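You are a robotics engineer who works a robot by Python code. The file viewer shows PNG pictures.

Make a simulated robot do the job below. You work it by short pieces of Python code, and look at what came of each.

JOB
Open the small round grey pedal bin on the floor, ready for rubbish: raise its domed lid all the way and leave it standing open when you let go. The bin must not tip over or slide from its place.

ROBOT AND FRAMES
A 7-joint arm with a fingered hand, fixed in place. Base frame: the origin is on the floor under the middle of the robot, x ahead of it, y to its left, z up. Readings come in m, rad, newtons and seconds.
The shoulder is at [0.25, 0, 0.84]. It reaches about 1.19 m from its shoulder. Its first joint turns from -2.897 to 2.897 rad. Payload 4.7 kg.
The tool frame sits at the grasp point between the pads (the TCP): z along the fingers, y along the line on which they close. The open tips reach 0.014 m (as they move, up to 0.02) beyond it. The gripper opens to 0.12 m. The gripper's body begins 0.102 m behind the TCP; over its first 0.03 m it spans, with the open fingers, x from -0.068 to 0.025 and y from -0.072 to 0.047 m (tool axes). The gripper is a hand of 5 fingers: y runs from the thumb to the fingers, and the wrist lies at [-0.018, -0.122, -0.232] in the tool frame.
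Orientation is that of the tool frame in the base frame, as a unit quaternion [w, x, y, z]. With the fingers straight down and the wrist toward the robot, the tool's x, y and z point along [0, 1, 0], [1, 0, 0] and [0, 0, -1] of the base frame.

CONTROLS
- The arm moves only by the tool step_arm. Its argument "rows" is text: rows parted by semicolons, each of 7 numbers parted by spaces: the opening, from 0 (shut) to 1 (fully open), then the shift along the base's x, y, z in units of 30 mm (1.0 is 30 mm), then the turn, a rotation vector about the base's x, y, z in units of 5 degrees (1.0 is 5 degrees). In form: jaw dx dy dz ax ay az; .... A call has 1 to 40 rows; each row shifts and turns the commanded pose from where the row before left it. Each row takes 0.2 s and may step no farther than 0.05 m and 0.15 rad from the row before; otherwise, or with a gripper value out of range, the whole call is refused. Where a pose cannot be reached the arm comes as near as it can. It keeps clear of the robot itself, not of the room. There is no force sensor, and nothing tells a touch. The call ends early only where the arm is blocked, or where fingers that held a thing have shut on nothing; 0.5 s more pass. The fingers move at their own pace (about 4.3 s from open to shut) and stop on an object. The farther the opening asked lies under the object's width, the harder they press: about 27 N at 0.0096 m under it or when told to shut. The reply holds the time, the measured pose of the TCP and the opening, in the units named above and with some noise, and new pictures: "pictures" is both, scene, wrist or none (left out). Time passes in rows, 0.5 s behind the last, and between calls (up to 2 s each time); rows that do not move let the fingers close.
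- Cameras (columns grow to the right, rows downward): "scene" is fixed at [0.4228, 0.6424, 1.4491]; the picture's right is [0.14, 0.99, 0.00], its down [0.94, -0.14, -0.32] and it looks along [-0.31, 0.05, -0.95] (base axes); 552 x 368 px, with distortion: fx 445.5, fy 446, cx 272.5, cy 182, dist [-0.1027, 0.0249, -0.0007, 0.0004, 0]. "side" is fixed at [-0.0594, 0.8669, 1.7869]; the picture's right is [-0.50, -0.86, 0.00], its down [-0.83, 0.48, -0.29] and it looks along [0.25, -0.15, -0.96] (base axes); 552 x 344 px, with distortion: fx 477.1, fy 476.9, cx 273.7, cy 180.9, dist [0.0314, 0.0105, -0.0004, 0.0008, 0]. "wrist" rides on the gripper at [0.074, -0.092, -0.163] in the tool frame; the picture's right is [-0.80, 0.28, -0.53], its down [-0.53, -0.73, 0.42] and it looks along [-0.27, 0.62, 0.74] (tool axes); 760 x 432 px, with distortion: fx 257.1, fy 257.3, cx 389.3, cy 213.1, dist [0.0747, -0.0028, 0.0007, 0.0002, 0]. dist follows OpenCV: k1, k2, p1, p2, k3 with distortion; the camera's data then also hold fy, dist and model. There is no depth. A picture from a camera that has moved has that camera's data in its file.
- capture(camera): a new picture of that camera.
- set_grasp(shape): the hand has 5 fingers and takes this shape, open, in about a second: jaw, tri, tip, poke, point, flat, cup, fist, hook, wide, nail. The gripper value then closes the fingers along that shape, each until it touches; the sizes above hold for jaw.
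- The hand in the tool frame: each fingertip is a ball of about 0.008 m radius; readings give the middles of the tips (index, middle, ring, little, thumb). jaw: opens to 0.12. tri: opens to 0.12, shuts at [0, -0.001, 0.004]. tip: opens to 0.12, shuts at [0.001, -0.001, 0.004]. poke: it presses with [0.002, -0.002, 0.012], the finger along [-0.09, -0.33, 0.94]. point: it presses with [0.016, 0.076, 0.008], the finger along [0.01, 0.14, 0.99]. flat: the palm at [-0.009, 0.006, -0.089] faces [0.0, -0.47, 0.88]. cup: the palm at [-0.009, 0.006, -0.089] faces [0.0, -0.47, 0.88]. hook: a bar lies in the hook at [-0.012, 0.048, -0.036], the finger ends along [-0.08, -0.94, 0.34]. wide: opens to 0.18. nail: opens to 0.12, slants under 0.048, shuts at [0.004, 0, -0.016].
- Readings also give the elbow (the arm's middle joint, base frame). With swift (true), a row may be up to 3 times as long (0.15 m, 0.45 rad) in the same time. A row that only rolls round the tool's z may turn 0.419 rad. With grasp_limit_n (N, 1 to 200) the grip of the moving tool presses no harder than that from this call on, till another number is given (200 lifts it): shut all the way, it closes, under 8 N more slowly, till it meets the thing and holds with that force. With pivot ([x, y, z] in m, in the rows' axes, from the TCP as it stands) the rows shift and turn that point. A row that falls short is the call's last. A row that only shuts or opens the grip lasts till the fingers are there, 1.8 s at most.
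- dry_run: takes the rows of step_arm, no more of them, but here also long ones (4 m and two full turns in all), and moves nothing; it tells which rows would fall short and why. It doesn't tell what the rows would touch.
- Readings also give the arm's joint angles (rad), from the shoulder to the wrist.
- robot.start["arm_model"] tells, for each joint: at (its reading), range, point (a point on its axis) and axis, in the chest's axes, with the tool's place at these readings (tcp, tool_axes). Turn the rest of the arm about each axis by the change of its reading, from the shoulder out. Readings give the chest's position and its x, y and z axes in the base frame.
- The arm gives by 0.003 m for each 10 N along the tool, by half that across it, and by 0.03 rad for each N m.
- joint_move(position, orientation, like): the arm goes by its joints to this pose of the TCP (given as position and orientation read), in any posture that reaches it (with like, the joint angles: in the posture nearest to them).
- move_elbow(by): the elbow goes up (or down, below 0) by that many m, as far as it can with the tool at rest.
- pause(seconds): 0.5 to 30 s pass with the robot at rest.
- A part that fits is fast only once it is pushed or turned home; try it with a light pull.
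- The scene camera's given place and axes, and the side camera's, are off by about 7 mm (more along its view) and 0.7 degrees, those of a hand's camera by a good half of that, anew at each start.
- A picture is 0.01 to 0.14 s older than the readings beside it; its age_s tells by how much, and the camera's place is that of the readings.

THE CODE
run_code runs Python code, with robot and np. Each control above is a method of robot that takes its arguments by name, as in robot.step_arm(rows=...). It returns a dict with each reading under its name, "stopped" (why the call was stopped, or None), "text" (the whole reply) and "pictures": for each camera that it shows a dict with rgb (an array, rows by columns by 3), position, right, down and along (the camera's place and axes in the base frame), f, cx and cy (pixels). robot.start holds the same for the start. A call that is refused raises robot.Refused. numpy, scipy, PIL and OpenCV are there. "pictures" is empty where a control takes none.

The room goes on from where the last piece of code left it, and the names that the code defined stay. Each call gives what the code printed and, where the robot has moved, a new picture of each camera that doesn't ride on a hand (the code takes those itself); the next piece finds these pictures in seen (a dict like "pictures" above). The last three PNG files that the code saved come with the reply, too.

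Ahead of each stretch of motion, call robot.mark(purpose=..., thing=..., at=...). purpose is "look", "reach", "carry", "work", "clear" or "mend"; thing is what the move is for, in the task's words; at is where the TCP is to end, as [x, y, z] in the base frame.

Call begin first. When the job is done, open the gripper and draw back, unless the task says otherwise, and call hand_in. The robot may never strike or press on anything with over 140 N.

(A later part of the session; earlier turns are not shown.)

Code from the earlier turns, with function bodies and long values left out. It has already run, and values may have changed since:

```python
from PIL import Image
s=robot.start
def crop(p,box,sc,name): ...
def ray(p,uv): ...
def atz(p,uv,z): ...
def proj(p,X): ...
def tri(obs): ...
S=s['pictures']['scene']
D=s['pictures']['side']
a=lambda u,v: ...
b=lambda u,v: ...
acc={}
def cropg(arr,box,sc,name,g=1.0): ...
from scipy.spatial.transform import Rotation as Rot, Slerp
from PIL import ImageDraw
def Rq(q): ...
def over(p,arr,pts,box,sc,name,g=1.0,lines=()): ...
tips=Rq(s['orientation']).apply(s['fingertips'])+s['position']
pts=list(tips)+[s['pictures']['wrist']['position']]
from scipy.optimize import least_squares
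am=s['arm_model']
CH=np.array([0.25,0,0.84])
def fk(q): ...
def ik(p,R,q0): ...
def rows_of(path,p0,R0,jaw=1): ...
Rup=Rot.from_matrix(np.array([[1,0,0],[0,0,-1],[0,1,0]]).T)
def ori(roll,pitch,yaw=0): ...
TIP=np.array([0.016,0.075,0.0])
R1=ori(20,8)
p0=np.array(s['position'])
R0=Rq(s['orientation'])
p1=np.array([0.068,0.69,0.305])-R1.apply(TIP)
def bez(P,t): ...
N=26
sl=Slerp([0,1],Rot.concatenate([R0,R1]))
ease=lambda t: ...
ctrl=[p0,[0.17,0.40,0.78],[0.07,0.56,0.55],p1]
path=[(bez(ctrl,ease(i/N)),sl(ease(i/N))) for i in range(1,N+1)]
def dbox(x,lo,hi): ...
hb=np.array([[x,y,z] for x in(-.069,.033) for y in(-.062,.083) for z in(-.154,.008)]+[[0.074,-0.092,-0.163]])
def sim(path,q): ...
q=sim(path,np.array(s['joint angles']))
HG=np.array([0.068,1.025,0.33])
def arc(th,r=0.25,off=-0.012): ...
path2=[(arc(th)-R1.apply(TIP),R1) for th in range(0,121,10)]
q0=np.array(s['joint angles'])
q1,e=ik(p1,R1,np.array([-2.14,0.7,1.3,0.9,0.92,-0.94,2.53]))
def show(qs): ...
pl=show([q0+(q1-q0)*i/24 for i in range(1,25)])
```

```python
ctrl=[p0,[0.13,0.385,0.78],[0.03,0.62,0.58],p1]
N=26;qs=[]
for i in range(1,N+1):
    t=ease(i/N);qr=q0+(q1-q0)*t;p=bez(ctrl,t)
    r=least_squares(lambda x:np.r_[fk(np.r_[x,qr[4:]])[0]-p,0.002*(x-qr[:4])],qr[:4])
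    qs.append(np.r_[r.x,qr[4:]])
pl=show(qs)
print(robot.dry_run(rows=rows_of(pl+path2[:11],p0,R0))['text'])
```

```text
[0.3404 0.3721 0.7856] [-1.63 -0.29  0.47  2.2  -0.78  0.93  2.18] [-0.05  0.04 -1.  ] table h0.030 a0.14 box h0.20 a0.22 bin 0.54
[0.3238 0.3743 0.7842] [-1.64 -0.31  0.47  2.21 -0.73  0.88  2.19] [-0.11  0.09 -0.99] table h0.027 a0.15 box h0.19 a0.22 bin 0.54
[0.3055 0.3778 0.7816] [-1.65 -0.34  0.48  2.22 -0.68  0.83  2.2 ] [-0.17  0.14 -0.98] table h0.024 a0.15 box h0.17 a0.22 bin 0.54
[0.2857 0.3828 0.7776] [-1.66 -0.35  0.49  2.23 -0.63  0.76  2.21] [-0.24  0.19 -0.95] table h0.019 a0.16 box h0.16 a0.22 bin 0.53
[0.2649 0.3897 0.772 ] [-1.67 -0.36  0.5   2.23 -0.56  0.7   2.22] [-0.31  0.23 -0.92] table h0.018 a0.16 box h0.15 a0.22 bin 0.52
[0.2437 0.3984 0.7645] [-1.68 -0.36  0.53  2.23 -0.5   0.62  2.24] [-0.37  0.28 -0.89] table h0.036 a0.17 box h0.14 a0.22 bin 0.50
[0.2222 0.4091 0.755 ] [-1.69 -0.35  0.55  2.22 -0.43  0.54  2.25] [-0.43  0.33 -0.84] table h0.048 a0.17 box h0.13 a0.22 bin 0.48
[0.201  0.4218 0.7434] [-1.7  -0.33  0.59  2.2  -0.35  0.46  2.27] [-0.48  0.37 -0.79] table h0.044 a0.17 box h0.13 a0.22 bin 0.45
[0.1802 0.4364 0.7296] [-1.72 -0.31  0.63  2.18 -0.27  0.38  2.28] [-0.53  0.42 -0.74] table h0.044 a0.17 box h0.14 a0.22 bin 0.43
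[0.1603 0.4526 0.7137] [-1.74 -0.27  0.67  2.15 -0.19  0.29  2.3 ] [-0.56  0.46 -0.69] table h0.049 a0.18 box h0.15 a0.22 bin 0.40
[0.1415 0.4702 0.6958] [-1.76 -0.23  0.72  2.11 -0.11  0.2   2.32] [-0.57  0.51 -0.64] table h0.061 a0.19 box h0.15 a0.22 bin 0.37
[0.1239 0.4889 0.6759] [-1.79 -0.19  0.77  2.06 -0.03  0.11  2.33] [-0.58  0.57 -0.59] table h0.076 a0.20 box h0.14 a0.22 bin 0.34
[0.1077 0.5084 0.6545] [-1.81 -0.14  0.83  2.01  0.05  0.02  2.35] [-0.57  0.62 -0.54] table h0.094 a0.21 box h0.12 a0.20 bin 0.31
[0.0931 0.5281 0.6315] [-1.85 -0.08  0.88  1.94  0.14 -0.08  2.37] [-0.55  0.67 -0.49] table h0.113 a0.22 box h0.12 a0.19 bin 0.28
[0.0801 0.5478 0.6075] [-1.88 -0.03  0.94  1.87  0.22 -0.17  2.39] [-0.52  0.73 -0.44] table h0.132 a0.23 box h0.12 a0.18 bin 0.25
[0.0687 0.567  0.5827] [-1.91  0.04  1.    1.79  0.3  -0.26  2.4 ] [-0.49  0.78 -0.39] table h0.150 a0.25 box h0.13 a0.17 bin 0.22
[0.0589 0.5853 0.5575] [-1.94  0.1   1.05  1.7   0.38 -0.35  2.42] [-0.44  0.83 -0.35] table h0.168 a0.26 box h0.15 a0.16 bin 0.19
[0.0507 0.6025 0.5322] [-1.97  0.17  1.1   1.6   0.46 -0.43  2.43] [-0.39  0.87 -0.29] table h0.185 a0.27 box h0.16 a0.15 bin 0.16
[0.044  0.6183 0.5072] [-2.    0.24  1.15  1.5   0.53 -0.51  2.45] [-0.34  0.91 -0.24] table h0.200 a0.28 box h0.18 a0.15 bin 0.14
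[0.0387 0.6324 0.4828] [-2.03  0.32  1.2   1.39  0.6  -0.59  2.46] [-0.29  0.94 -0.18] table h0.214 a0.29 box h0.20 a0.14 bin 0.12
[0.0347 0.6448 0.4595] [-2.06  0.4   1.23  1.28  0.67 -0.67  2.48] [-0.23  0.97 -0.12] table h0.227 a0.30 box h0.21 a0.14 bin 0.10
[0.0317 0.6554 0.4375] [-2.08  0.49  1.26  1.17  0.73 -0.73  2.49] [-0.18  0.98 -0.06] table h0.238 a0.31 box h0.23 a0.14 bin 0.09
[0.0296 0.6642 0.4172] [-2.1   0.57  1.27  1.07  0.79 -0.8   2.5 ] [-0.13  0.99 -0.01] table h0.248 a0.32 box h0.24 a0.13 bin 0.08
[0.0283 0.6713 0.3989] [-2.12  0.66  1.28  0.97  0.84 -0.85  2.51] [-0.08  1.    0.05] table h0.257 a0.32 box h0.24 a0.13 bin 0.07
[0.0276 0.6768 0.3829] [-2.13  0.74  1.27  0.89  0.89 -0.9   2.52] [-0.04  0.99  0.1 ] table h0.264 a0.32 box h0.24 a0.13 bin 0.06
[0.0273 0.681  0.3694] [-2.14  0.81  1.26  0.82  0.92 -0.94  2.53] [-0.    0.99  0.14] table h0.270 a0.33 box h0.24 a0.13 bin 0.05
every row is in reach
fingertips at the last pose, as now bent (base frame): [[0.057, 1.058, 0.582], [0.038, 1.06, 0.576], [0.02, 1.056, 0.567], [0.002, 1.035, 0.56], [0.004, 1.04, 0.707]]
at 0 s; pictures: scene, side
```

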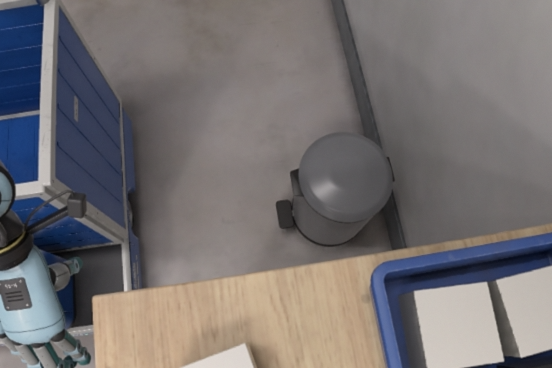

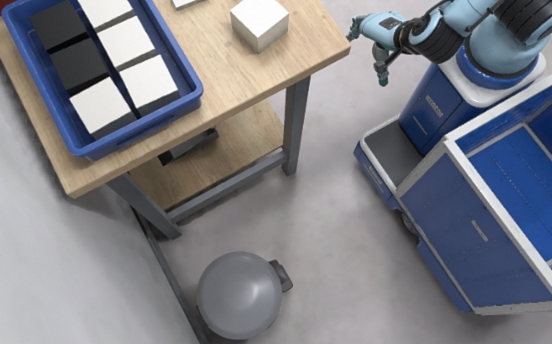

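```python
ctrl=[p0,[0.10,0.355,0.78],[0.03,0.62,0.60],p1]
N=26;qs=[]
for i in range(1,N+1):
    t=ease(i/N);qr=q0+(q1-q0)*t**1.3;p=bez(ctrl,t)
    r=least_squares(lambda x:np.r_[fk(np.r_[x,qr[4:]])[0]-p,0.002*(x-qr[:4])],qr[:4])
    qs.append(np.r_[r.x,qr[4:]])
pl=show(qs)
print([ (R.apply(hb[-1])+p).round(2).tolist() for p,R in pl])
print(rows_of(pl,p0,R0))
print(robot.dry_run(rows=rows_of(pl+path2[:11],p0,R0))['text'])
```

```text
[0.3385 0.3703 0.7857] [-1.66 -0.28  0.47  2.2  -0.8   0.96  2.17] [-0.02  0.01 -1.  ] table h0.029 a0.14 box h0.20 a0.22 bin 0.54
[0.32   0.3705 0.7843] [-1.69 -0.3   0.47  2.21 -0.78  0.94  2.18] [-0.04  0.03 -1.  ] table h0.026 a0.15 box h0.19 a0.22 bin 0.54
[0.2996 0.3719 0.7819] [-1.72 -0.31  0.47  2.22 -0.75  0.9   2.18] [-0.08  0.05 -1.  ] table h0.023 a0.17 box h0.17 a0.22 bin 0.54
[0.2779 0.3751 0.7782] [-1.75 -0.32  0.48  2.22 -0.72  0.86  2.19] [-0.13  0.08 -0.99] table h0.018 a0.18 box h0.16 a0.22 bin 0.53
[0.2554 0.3801 0.7731] [-1.78 -0.32  0.49  2.22 -0.67  0.82  2.2 ] [-0.19  0.1  -0.98] table h0.028 a0.18 box h0.14 a0.22 bin 0.52
[0.2327 0.3874 0.7661] [-1.79 -0.32  0.5   2.21 -0.62  0.76  2.21] [-0.26  0.13 -0.96] table h0.027 a0.19 box h0.13 a0.22 bin 0.50
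[0.2101 0.397  0.7573] [-1.81 -0.31  0.53  2.19 -0.57  0.7   2.22] [-0.32  0.16 -0.93] table h0.029 a0.19 box h0.12 a0.22 bin 0.48
[0.188  0.4089 0.7465] [-1.81 -0.29  0.55  2.17 -0.5   0.63  2.24] [-0.39  0.19 -0.9 ] table h0.036 a0.20 box h0.11 a0.22 bin 0.46
[0.1669 0.4231 0.7336] [-1.82 -0.27  0.58  2.14 -0.43  0.55  2.25] [-0.45  0.23 -0.86] table h0.046 a0.20 box h0.12 a0.22 bin 0.43
[0.147  0.4393 0.7186] [-1.82 -0.24  0.62  2.11 -0.36  0.47  2.27] [-0.51  0.27 -0.82] table h0.057 a0.20 box h0.13 a0.22 bin 0.41
[0.1286 0.4573 0.7016] [-1.82 -0.2   0.66  2.07 -0.28  0.38  2.28] [-0.56  0.33 -0.76] table h0.069 a0.21 box h0.14 a0.22 bin 0.38
[0.1117 0.4767 0.6827] [-1.83 -0.16  0.71  2.03 -0.2   0.29  2.3 ] [-0.59  0.39 -0.71] table h0.082 a0.21 box h0.15 a0.22 bin 0.35
[0.0965 0.4971 0.662 ] [-1.84 -0.12  0.76  1.98 -0.11  0.19  2.32] [-0.61  0.45 -0.65] table h0.097 a0.22 box h0.15 a0.22 bin 0.32
[0.083  0.518  0.6397] [-1.85 -0.07  0.82  1.93 -0.02  0.1   2.34] [-0.61  0.52 -0.6 ] table h0.112 a0.22 box h0.14 a0.21 bin 0.29
[0.0713 0.539  0.6161] [-1.87 -0.02  0.87  1.87  0.07 -0.    2.35] [-0.59  0.59 -0.54] table h0.127 a0.23 box h0.13 a0.20 bin 0.26
[0.0613 0.5596 0.5916] [-1.89  0.04  0.93  1.8   0.16 -0.11  2.37] [-0.57  0.67 -0.49] table h0.143 a0.24 box h0.14 a0.19 bin 0.23
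[0.0529 0.5793 0.5663] [-1.91  0.09  0.99  1.73  0.25 -0.21  2.39] [-0.52  0.74 -0.43] table h0.160 a0.25 box h0.15 a0.18 bin 0.20
[0.0461 0.5978 0.5408] [-1.94  0.16  1.04  1.64  0.35 -0.31  2.41] [-0.47  0.8  -0.37] table h0.176 a0.26 box h0.16 a0.17 bin 0.17
[0.0405 0.6148 0.5152] [-1.97  0.22  1.1   1.55  0.43 -0.4   2.43] [-0.41  0.86 -0.31] table h0.191 a0.27 box h0.18 a0.16 bin 0.14
[0.0363 0.63   0.4901] [-2.    0.3   1.15  1.44  0.52 -0.5   2.45] [-0.35  0.9  -0.25] table h0.206 a0.28 box h0.19 a0.16 bin 0.12
[0.033  0.6432 0.4658] [-2.03  0.37  1.19  1.34  0.6  -0.59  2.46] [-0.29  0.94 -0.18] table h0.220 a0.29 box h0.21 a0.15 bin 0.10
[0.0307 0.6544 0.4427] [-2.06  0.46  1.23  1.22  0.68 -0.68  2.48] [-0.22  0.97 -0.11] table h0.232 a0.30 box h0.22 a0.14 bin 0.09
[0.0291 0.6637 0.4211] [-2.09  0.55  1.26  1.11  0.75 -0.75  2.5 ] [-0.16  0.99 -0.04] table h0.244 a0.31 box h0.24 a0.14 bin 0.08
[0.0281 0.6711 0.4015] [-2.11  0.64  1.27  1.    0.82 -0.83  2.51] [-0.1   0.99  0.02] table h0.254 a0.32 box h0.25 a0.13 bin 0.07
[0.0276 0.6768 0.3841] [-2.13  0.73  1.27  0.9   0.87 -0.89  2.52] [-0.05  1.    0.09] table h0.263 a0.32 box h0.24 a0.13 bin 0.06
[0.0273 0.681  0.3694] [-2.14  0.81  1.26  0.82  0.92 -0.94  2.53] [-0.    0.99  0.14] table h0.270 a0.33 box h0.24 a0.13 bin 0.05
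[[0.25, 0.44, 0.95], [0.23, 0.43, 0.95], [0.22, 0.43, 0.96], [0.2, 0.43, 0.96], [0.19, 0.43, 0.96], [0.18, 0.43, 0.96], [0.17, 0.43, 0.95], [0.17, 0.44, 0.94], [0.16, 0.45, 0.93], [0.16, 0.46, 0.92], [0.16, 0.48, 0.9], [0.16, 0.49, 0.88], [0.16, 0.5, 0.85], [0.16, 0.51, 0.83], [0.15, 0.51, 0.8], [0.15, 0.52, 0.77], [0.14, 0.52, 0.74], [0.14, 0.52, 0.7], [0.13, 0.52, 0.67], [0.12, 0.52, 0.64], [0.11, 0.52, 0.6], [0.1, 0.52, 0.57], [0.09, 0.51, 0.54], [0.08, 0.51, 0.51], [0.07, 0.51, 0.48], [0.07, 0.5, 0.46]]
1 -0.5362 -0.0213 -0.0214 0.1162 0.1613 0.3680; 1 -0.6172 0.0069 -0.0459 0.2205 0.3229 0.3081; 1 -0.6795 0.0491 -0.0795 0.2735 0.4480 0.2529; 1 -0.7233 0.1040 -0.1220 0.3024 0.5661 0.1722; 1 -0.7494 0.1695 -0.1726 0.3109 0.6737 0.0671; 1 -0.7589 0.2424 -0.2303 0.3050 0.7671 -0.0569; 1 -0.7532 0.3196 -0.2935 0.2919 0.8429 -0.1925; 1 -0.7341 0.3975 -0.3607 0.2787 0.8988 -0.3314; 1 -0.7035 0.4723 -0.4300 0.2708 0.9327 -0.4667; 1 -0.6634 0.5408 -0.4996 0.2721 0.9432 -0.5922; 1 -0.6158 0.5998 -0.5673 0.2847 0.9291 -0.7035; 1 -0.5629 0.6467 -0.6315 0.3094 0.8907 -0.7971; 1 -0.5064 0.6797 -0.6903 0.3458 0.8297 -0.8709; 1 -0.4483 0.6974 -0.7420 0.3927 0.7498 -0.9240; 1 -0.3902 0.6994 -0.7852 0.4479 0.6565 -0.9566; 1 -0.3336 0.6859 -0.8187 0.5086 0.5562 -0.9703; 1 -0.2796 0.6579 -0.8413 0.5717 0.4560 -0.9675; 1 -0.2293 0.6170 -0.8522 0.6336 0.3622 -0.9509; 1 -0.1835 0.5654 -0.8510 0.6906 0.2803 -0.9235; 1 -0.1427 0.5058 -0.8371 0.7387 0.2139 -0.8878; 1 -0.1073 0.4412 -0.8105 0.7735 0.1643 -0.8456; 1 -0.0773 0.3745 -0.7711 0.7905 0.1310 -0.7978; 1 -0.0527 0.3086 -0.7191 0.7851 0.1108 -0.7438; 1 -0.0334 0.2462 -0.6548 0.7542 0.0995 -0.6822; 1 -0.0189 0.1893 -0.5786 0.6965 0.0925 -0.6107; 1 -0.0089 0.1395 -0.4910 0.6126 0.0857 -0.5267
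every row is in reach
fingertips at the last pose, as now bent (base frame): [[0.057, 1.059, 0.582], [0.038, 1.061, 0.576], [0.02, 1.057, 0.567], [0.002, 1.035, 0.56], [0.004, 1.04, 0.707]]
at 0 s; pictures: scene, side
```

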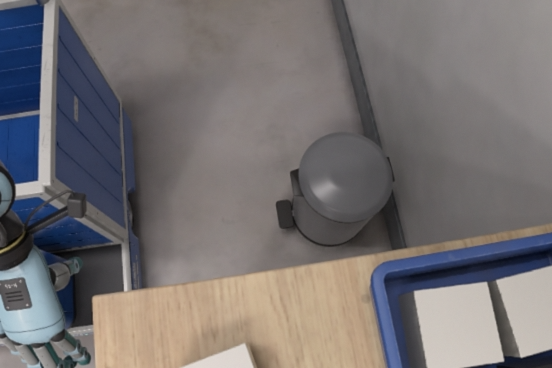

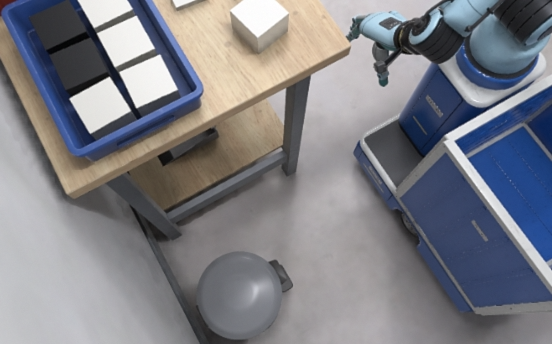

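```python
robot.mark(purpose="reach",thing="lid of the pedal bin (its front tab)",at=[0.027,0.77,0.375])
r=robot.set_grasp(shape='point');print(r['text'])
r=robot.step_arm(rows=rows_of(pl[:21],p0,R0),pictures='both');print(r['text'],r['stopped'])
cur=pl[20]
LOG=[]
def snap(r,n=4):
    e={'r':r}
    for c in ['scene','side','wrist']:
        ps=[robot.capture(camera=c)['pictures'][c] for i in range(n)]
        p=dict(ps[-1]);p['avg']=np.mean([x['rgb'].astype(float) for x in ps],0)
        for k in ['position','right','down','along']: p[k]=np.mean([x[k] for x in ps],0)
        e[c]=p
    LOG.append(e);return e
e=snap(r)
cropg(e['wrist']['avg'],(0,0,760,432),2,'w.png')
```

```text
clock: 1.6
position: [0.3547, 0.3707, 0.7864]
orientation: [-0.001, 0.707, 0.707, 0.0]
finger_gap: 0.0003
shape: point
fingertips: [[0.0167, 0.0752, -0.0001], [-0.0111, -0.009, -0.0663], [-0.0305, -0.0115, -0.071], [-0.0443, -0.0133, -0.0729], [0.0212, 0.0391, -0.0334]]
joint angles: [-1.621, -0.267, 0.468, 2.189, -0.813, 0.974, 2.171]
elbow: [0.247, 0.0257, 1.3076]
chest position: [0.2489, -0.001, 0.84]
chest axes: [[1.0, 0.0, -0.0001], [0.0, 1.0, -0.0001], [0.0001, 0.0001, 1.0]]
clock: 6.5
position: [0.0371, 0.6404, 0.4671]
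orientation: [-0.64, 0.729, 0.244, 0.016]
finger_gap: 0.0003
shape: point
fingertips: [[0.0167, 0.0754, -0.0002], [-0.0118, -0.0077, -0.0682], [-0.0303, -0.0114, -0.0746], [-0.0439, -0.011, -0.0788], [0.0213, 0.0364, -0.0318]]
joint angles: [-2.026, 0.354, 1.215, 1.335, 0.597, -0.588, 2.466]
elbow: [0.1036, 0.2964, 1.0284]
joints allow a turn about the tool's z of: [0.349, -5.76]
chest position: [0.2489, -0.001, 0.84]
chest axes: [[1.0, -0.0001, -0.0001], [0.0001, 1.0, -0.0002], [0.0001, 0.0002, 1.0]] None
at 6 s; pictures: scene, side, w.png
```

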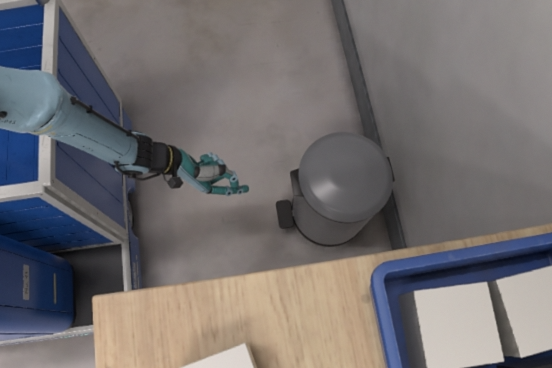

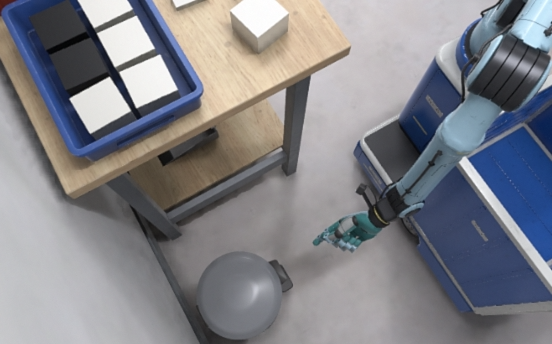

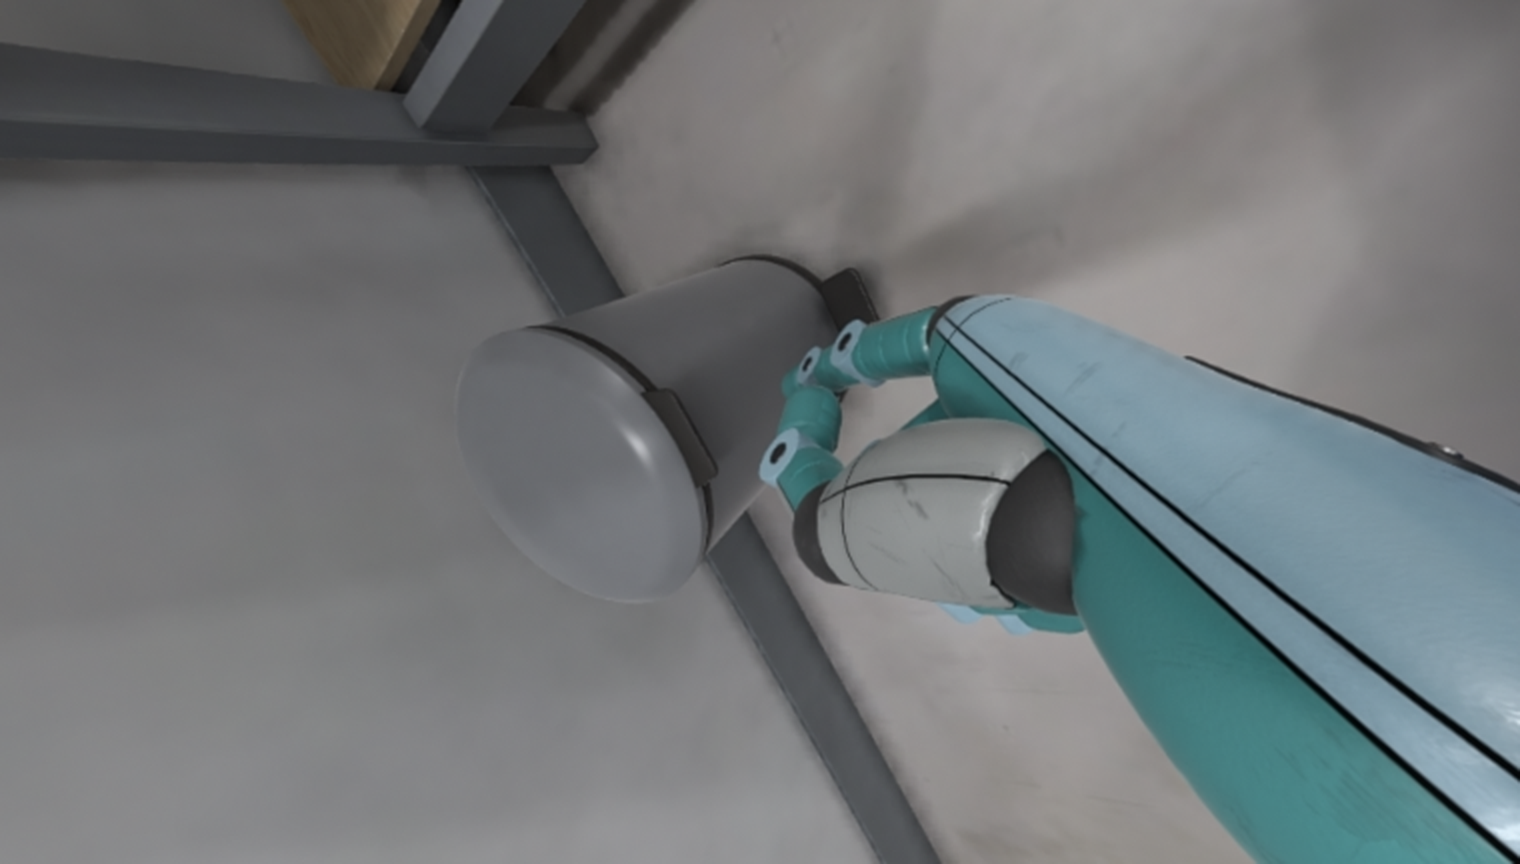

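```python
def tipsw(r): return Rq(r['orientation']).apply(r['fingertips'])+r['position']
print(cur[0],r['position'])
c=robot.capture(camera='wrist');print(c['text'])
def tool_from_cam(p):
    w0=s['pictures']['wrist']
    M=lambda p:np.stack([p['right'],p['down'],p['along']],1)
    dR=Rot.from_matrix(M(p)@M(w0).T)
    return p['position']+dR.apply(p0-w0['position']),dR*R0
pt,Rt=tool_from_cam(e['wrist']);print(pt)
T=Rt.apply(r['fingertips'])+pt;print(T,tipsw(r))
over(e['scene'],e['scene']['avg'],T[[0,4]],(190,140,320,240),8,'a.png',1.4)
over(e['side'],e['side']['avg'],T[[0,4]],(250,205,380,305),8,'b.png',1.2)
over(e['wrist'],e['wrist']['avg'],list(T[[0,4]])+[[.1023,.762,.332],[.033,.762,.332]],(290,150,440,280),8,'w.png',1.6)
```

```text
[0.033  0.6432 0.4658] [0.0371, 0.6404, 0.4671]
taken
[0.0376 0.6403 0.4672]
[[0.0807 0.6411 0.4031]
 [0.0439 0.5727 0.4824]
 [0.028  0.5607 0.4808]
 [0.0174 0.5522 0.4766]
 [0.0792 0.6153 0.4463]] [[0.0802 0.6411 0.403 ]
 [0.0435 0.5728 0.4826]
 [0.0277 0.5608 0.481 ]
 [0.0171 0.5523 0.4768]
 [0.0787 0.6154 0.4463]]
at 6 s; pictures: a.png, b.png, w.png
```

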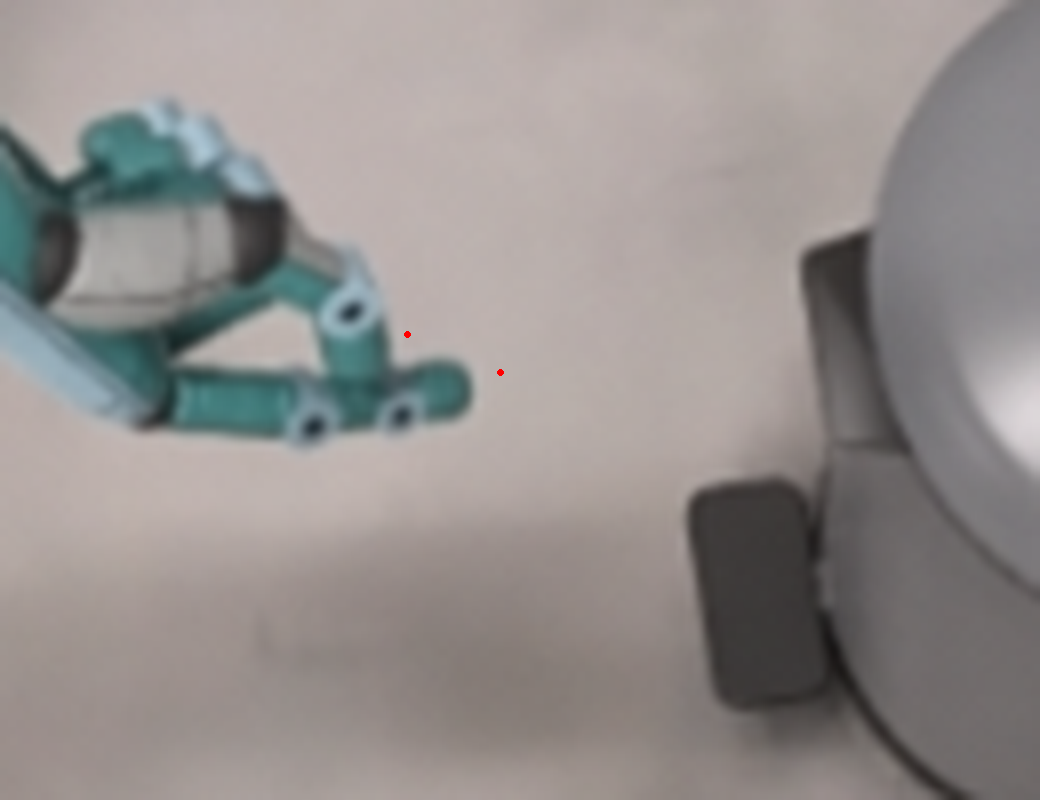

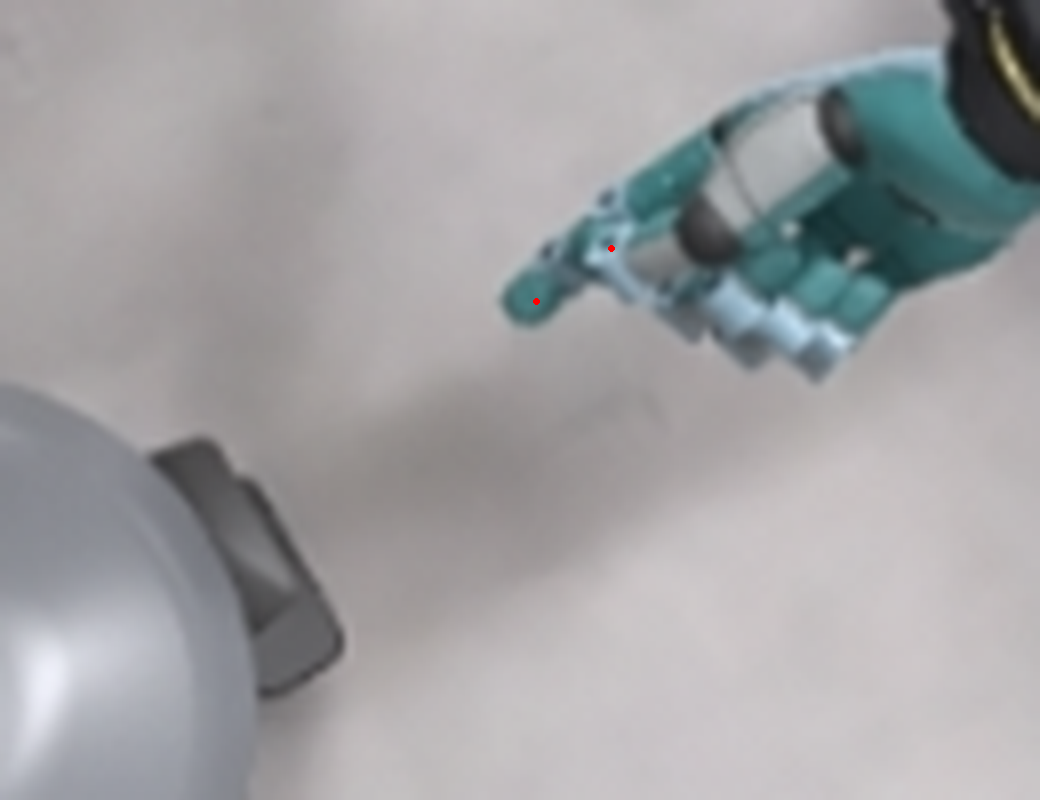

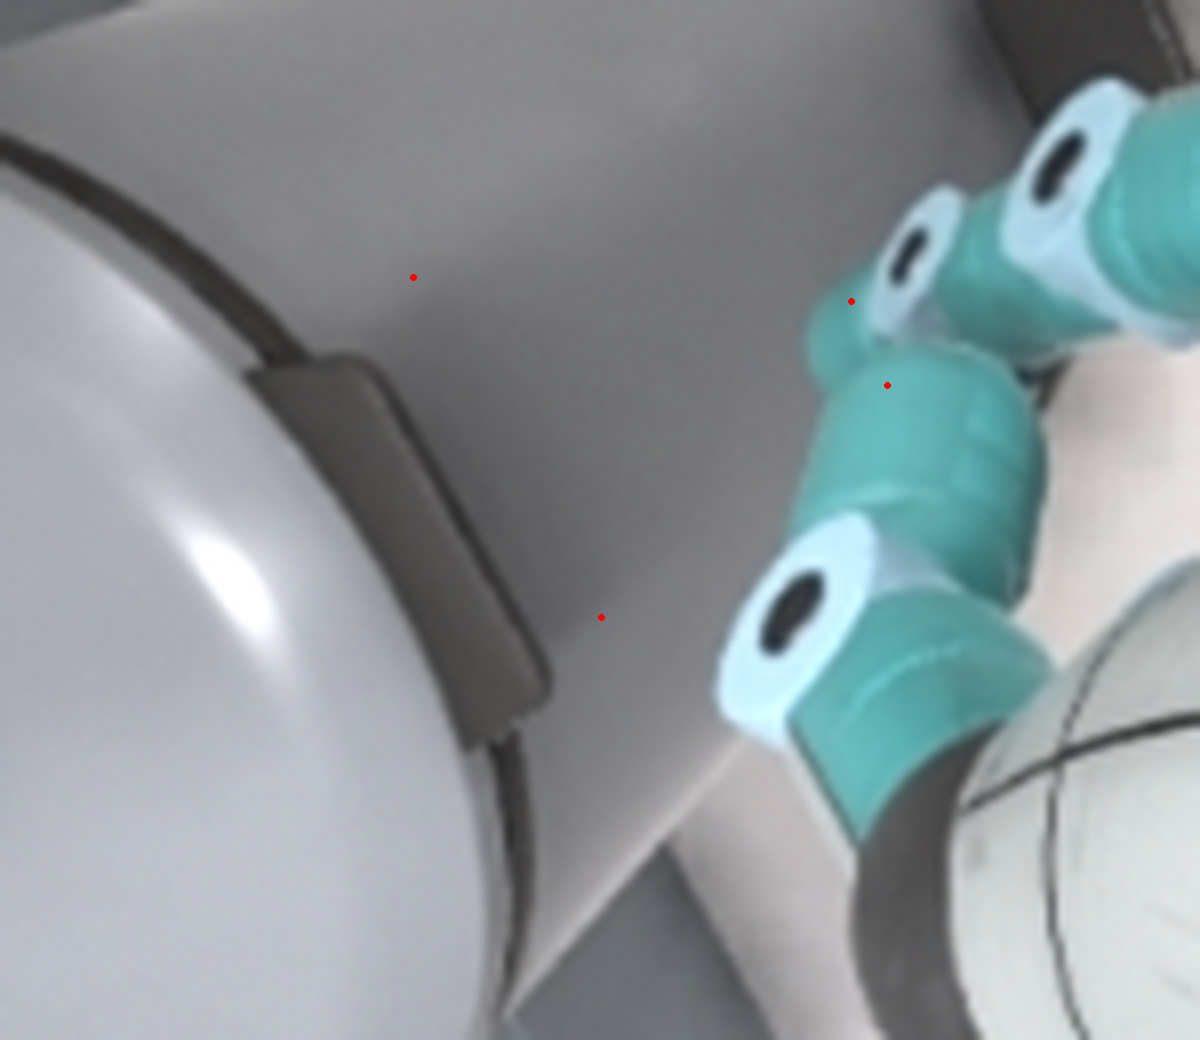

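```python
def px(box,sc,u,v): return (box[0]+u/sc-.5,box[1]+v/sc-.5)
def corr(p,x):
    M=np.stack([p['right'],p['down'],p['along']],1);q=dict(p)
    q['position']=np.array(p['position'])+M@x[:3];M2=M@Rot.from_rotvec(x[3:]).as_matrix()
    q['right'],q['down'],q['along']=M2.T;return q
CI={'scene':0,'side':1,'wrist':2}
sig=np.r_[[.005,.005,.009,.009,.009,.009]*2,[.003,.003,.005,.005,.005,.005]]
A=lambda u,v:px((190,140),8,u,v);B=lambda u,v:px((250,205),8,u,v);W=lambda u,v:px((290,150),8,u,v)
W1=e['wrist']
known=[('scene',S,T[0],A(443,389),.5),('side',D,T[0],B(528,299),.5),('wrist',W1,T[0],W(875,340),1.5),
       ('scene',S,tips[4],px((0,0),4,310,1049),1.2),('side',D,tips[4],px((300,0),4,334,329),1)]
free={'tabP':[('scene',S,A(828,443),.7),('side',D,B(210,431),.7),('wrist',W1,W(362,350),.7)],
      'tabM':[('scene',S,A(799,254),.7),('side',D,B(299,590),1.),('wrist',W1,W(552,697),.7)],
      'rootP':[('scene',S,A(908,452),.7),('side',D,B(149,456),.7),('wrist',W1,W(243,373),.7)],
      'rootM':[('scene',S,A(873,229),.7),('side',D,B(254,637),.7),('wrist',W1,W(466,752),.7)],
      'hP':[('scene',S,a(808,428),.7),('side',D,b(183,570),.7)],
      'hM':[('scene',S,a(774,282),.7),('side',D,b(262,725),1)]}
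def ba():
    names=list(free);X0=np.concatenate([tri([(p,uv) for c,p,uv,w in free[n]])[0] for n in names])
    def f(x):
        res=[x[:18]/sig]
        for c,p,X,uv,w in known: res.append((proj(corr(p,x[6*CI[c]:6*CI[c]+6]),X)[0]-uv)/w)
        for i,n in enumerate(names):
            for c,p,uv,w in free[n]: res.append((proj(corr(p,x[6*CI[c]:6*CI[c]+6]),x[18+3*i:21+3*i])[0]-uv)/w)
        return np.concatenate(res)
    o=least_squares(f,np.r_[np.zeros(18),X0],x_scale=.01)
    sd=np.sqrt(np.diag(np.linalg.inv(o.jac.T@o.jac)))
    print(o.x[:18].reshape(3,6));print(o.fun.round(1))
    for i,n in enumerate(names): print(n,o.x[18+3*i:21+3*i],sd[18+3*i:21+3*i])
    return o.x[:18].reshape(3,6)
CX=ba()
```

```text
[[ 0.002  -0.0015 -0.0067  0.0037  0.0137 -0.0016]
 [-0.0003 -0.      0.0001 -0.0011  0.002  -0.0021]
 [-0.0022 -0.0035  0.0002  0.0031 -0.0021  0.0005]]
[ 0.4 -0.3 -0.7  0.4  1.5 -0.2 -0.1 -0.   0.  -0.1  0.2 -0.2 -0.7 -1.2
  0.   0.6 -0.4  0.1  0.7  0.1  0.1 -0.3 -0.  -0.2 -0.7 -0.  -0.4  0.1
  0.3  0.6  0.7  0.3 -0.1  0.1  0.1 -0.2  0.5  0.3 -0.1 -0.2  0.2 -0.4
 -0.1 -0.4  0.1 -0.  -0.4 -0.2 -0.3  0.2 -0.1 -0.1 -0.1 -0.  -0.2 -0.
 -0.3 -0.1 -0.4 -0. ]
tabP [0.1014 0.7613 0.3533] [0.0013 0.0018 0.0032]
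tabM [0.0343 0.7622 0.3534] [0.0015 0.002  0.0034]
rootP [0.1067 0.7865 0.3547] [0.0013 0.0018 0.0032]
rootM [0.0292 0.7869 0.354 ] [0.0015 0.0018 0.0033]
hP [0.1023 1.0305 0.359 ] [0.0023 0.003  0.0085]
hM [0.0324 1.0315 0.358 ] [0.0029 0.0034 0.0092]
at 6 s; pictures: none, as the robot has not moved
```

```python
Sc,Dc,Wc=corr(S,CX[0]),corr(D,CX[1]),corr(W1,CX[2])
def fitc(P):
    P=np.array(P)[:,:2];o=least_squares(lambda x:np.linalg.norm(P-x[:2],axis=1)-x[2],[.07,.9,.12]);return o.x,o.fun.round(4)
print(fitc([atz(Dc,b(*uv),.357) for uv in [(486,190),(186,510),(480,810),(786,490),(690,268),(270,292),(700,712)]]))
print(fitc([atz(Sc,a(*uv),.0) for uv in [(200,660),(258,752),(420,821),(540,780),(330,802)]]))
for uv in [(550,165),(622,297),(750,513),(940,860)]: print('skirt foot',atz(Wc,px((0,0),2,*uv),0))
print(atz(Sc,a(790,835),0))
circ=lambda c,r,z:[[c[0]+r*np.cos(t),c[1]+r*np.sin(t),z] for t in np.linspace(0,2*np.pi,90)]
C=(0.068,0.903)
L=[circ(C,.122,.354),circ(C,.12,.338),circ(C,.122,0)]
over(Wc,W1['avg'],[],(210,110,450,320),5,'w.png',1.6,L)
over(Sc,acc['scene'],[],(260,110,420,270),6,'a.png',1.6,L)
over(Dc,acc['side'],[],(170,224,330,344),7,'b.png',1.6,L)
```

```text
(array([0.067 , 0.9067, 0.1251]), array([ 0.0005, -0.0001,  0.0003, -0.0003,  0.0001, -0.0004, -0.0001]))
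(array([0.0672, 0.9064, 0.1225]), array([ 0.0005, -0.0009,  0.0009, -0.0004, -0.    ]))
skirt foot [0.4262 1.0897 0.    ]
skirt foot [0.2319 1.096  0.    ]
skirt foot [-0.1644  1.0838  0.    ]
skirt foot [-0.9412  1.083   0.    ]
[0.2282 1.0924 0.    ]
at 6 s; pictures: w.png, a.png, b.png
```

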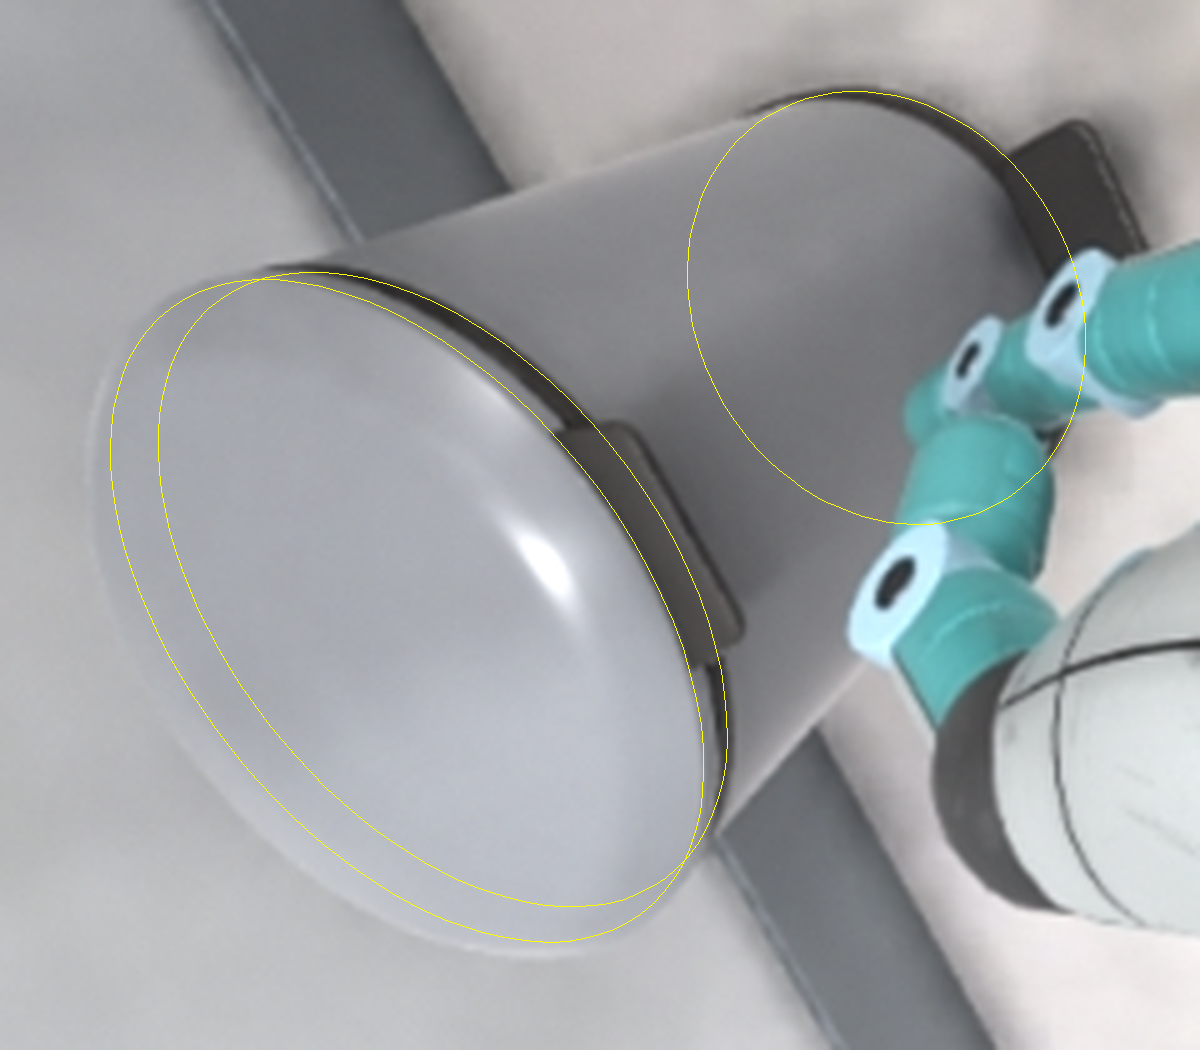

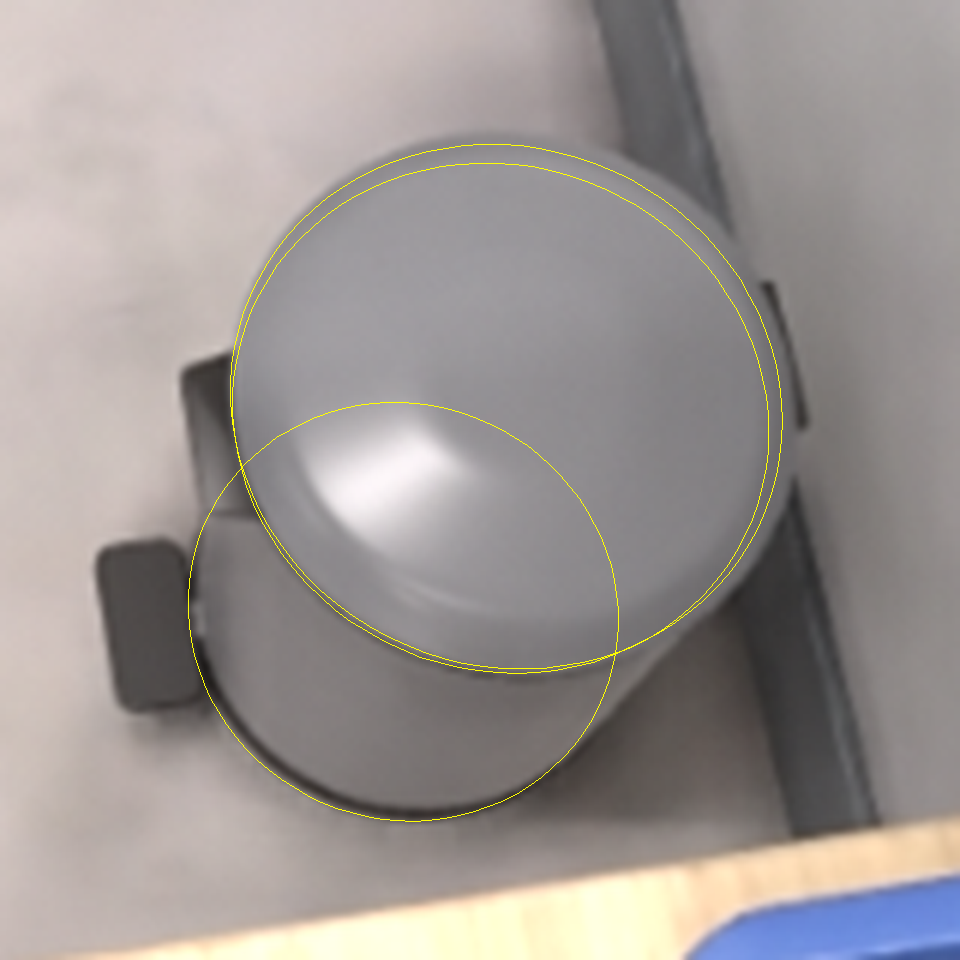

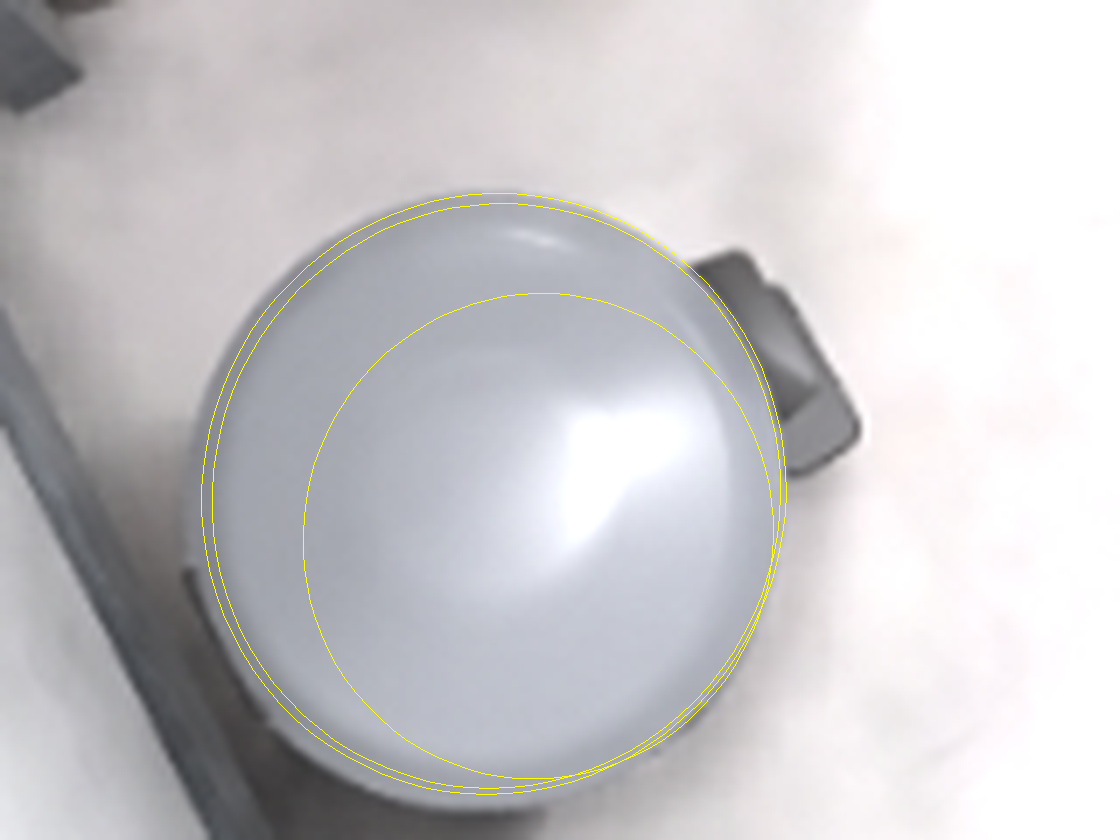

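```python
TIP=np.array([0.0167,0.0753,0.0])
t0=cur[0]+cur[1].apply(TIP);t1=np.array([0.066,0.738,0.329])
ctrl=[t0,t0+[-.006,.018,-.04],t1+[0,-.045,0],t1]
sl=Slerp([0,1],Rot.concatenate([cur[1],R1]));n=8
pp=[]
for i in range(1,n+1):
    t=ease(i/n);R=sl(t);pp.append((bez(ctrl,t)-R.apply(TIP),R))
rows=rows_of(pp,*cur);dr=robot.dry_run(rows=rows)['text'];print(dr)
assert 'every row' in dr
r=robot.step_arm(rows=rows);print(r['text'],r['stopped']);cur=pp[-1]
e=snap(r);pt,Rt=tool_from_cam(e['wrist']);T=Rt.apply(r['fingertips'])+pt;print(cur[0],pt,T[0],tipsw(r)[0])
tab=[[0.1014,0.7613,0.3533],[0.0343,0.7622,0.3534],[0.1067,0.7865,0.3547],[0.0292,0.7869,0.354]]
over(Sc,e['scene']['avg'],[T[0]]+tab,(220,140,350,240),8,'a.png',1.4)
over(Dc,e['side']['avg'],[T[0]]+tab,(220,215,350,315),8,'b.png',1.2)
over(corr(e['wrist'],CX[2]),e['wrist']['avg'],[T[0]]+tab,(300,130,450,260),8,'w.png',1.6)
```

```text
every row is in reach
fingertips at the last pose, as now bent (base frame): [[0.066, 0.736, 0.329], [0.011, 0.66, 0.387], [-0.007, 0.654, 0.383], [-0.02, 0.65, 0.378], [0.057, 0.7, 0.362]]
clock: 8.6
position: [0.0272, 0.7278, 0.3926]
orientation: [0.744, -0.646, -0.114, -0.13]
finger_gap: 0.0003
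shape: point
fingertips: [[0.0167, 0.0754, -0.0002], [-0.0118, -0.0077, -0.0682], [-0.0303, -0.0114, -0.0746], [-0.0439, -0.011, -0.0788], [0.0213, 0.0364, -0.0318]]
joint angles: [-2.1, 0.848, 1.108, 0.892, 0.897, -0.906, 2.499]
elbow: [0.0522, 0.3402, 0.8699]
joints allow a turn about the tool's z of: [0.349, -1.396]
chest position: [0.2488, -0.0009, 0.84]
chest axes: [[1.0, 0.0, 0.0], [0.0, 1.0, -0.0002], [0.0, 0.0002, 1.0]] None
[0.0246 0.7289 0.3934] [0.0268 0.7288 0.3942] [0.0682 0.7381 0.3296] [0.0686 0.7368 0.328 ]
at 9 s; pictures: scene, side, a.png, b.png, w.png
```

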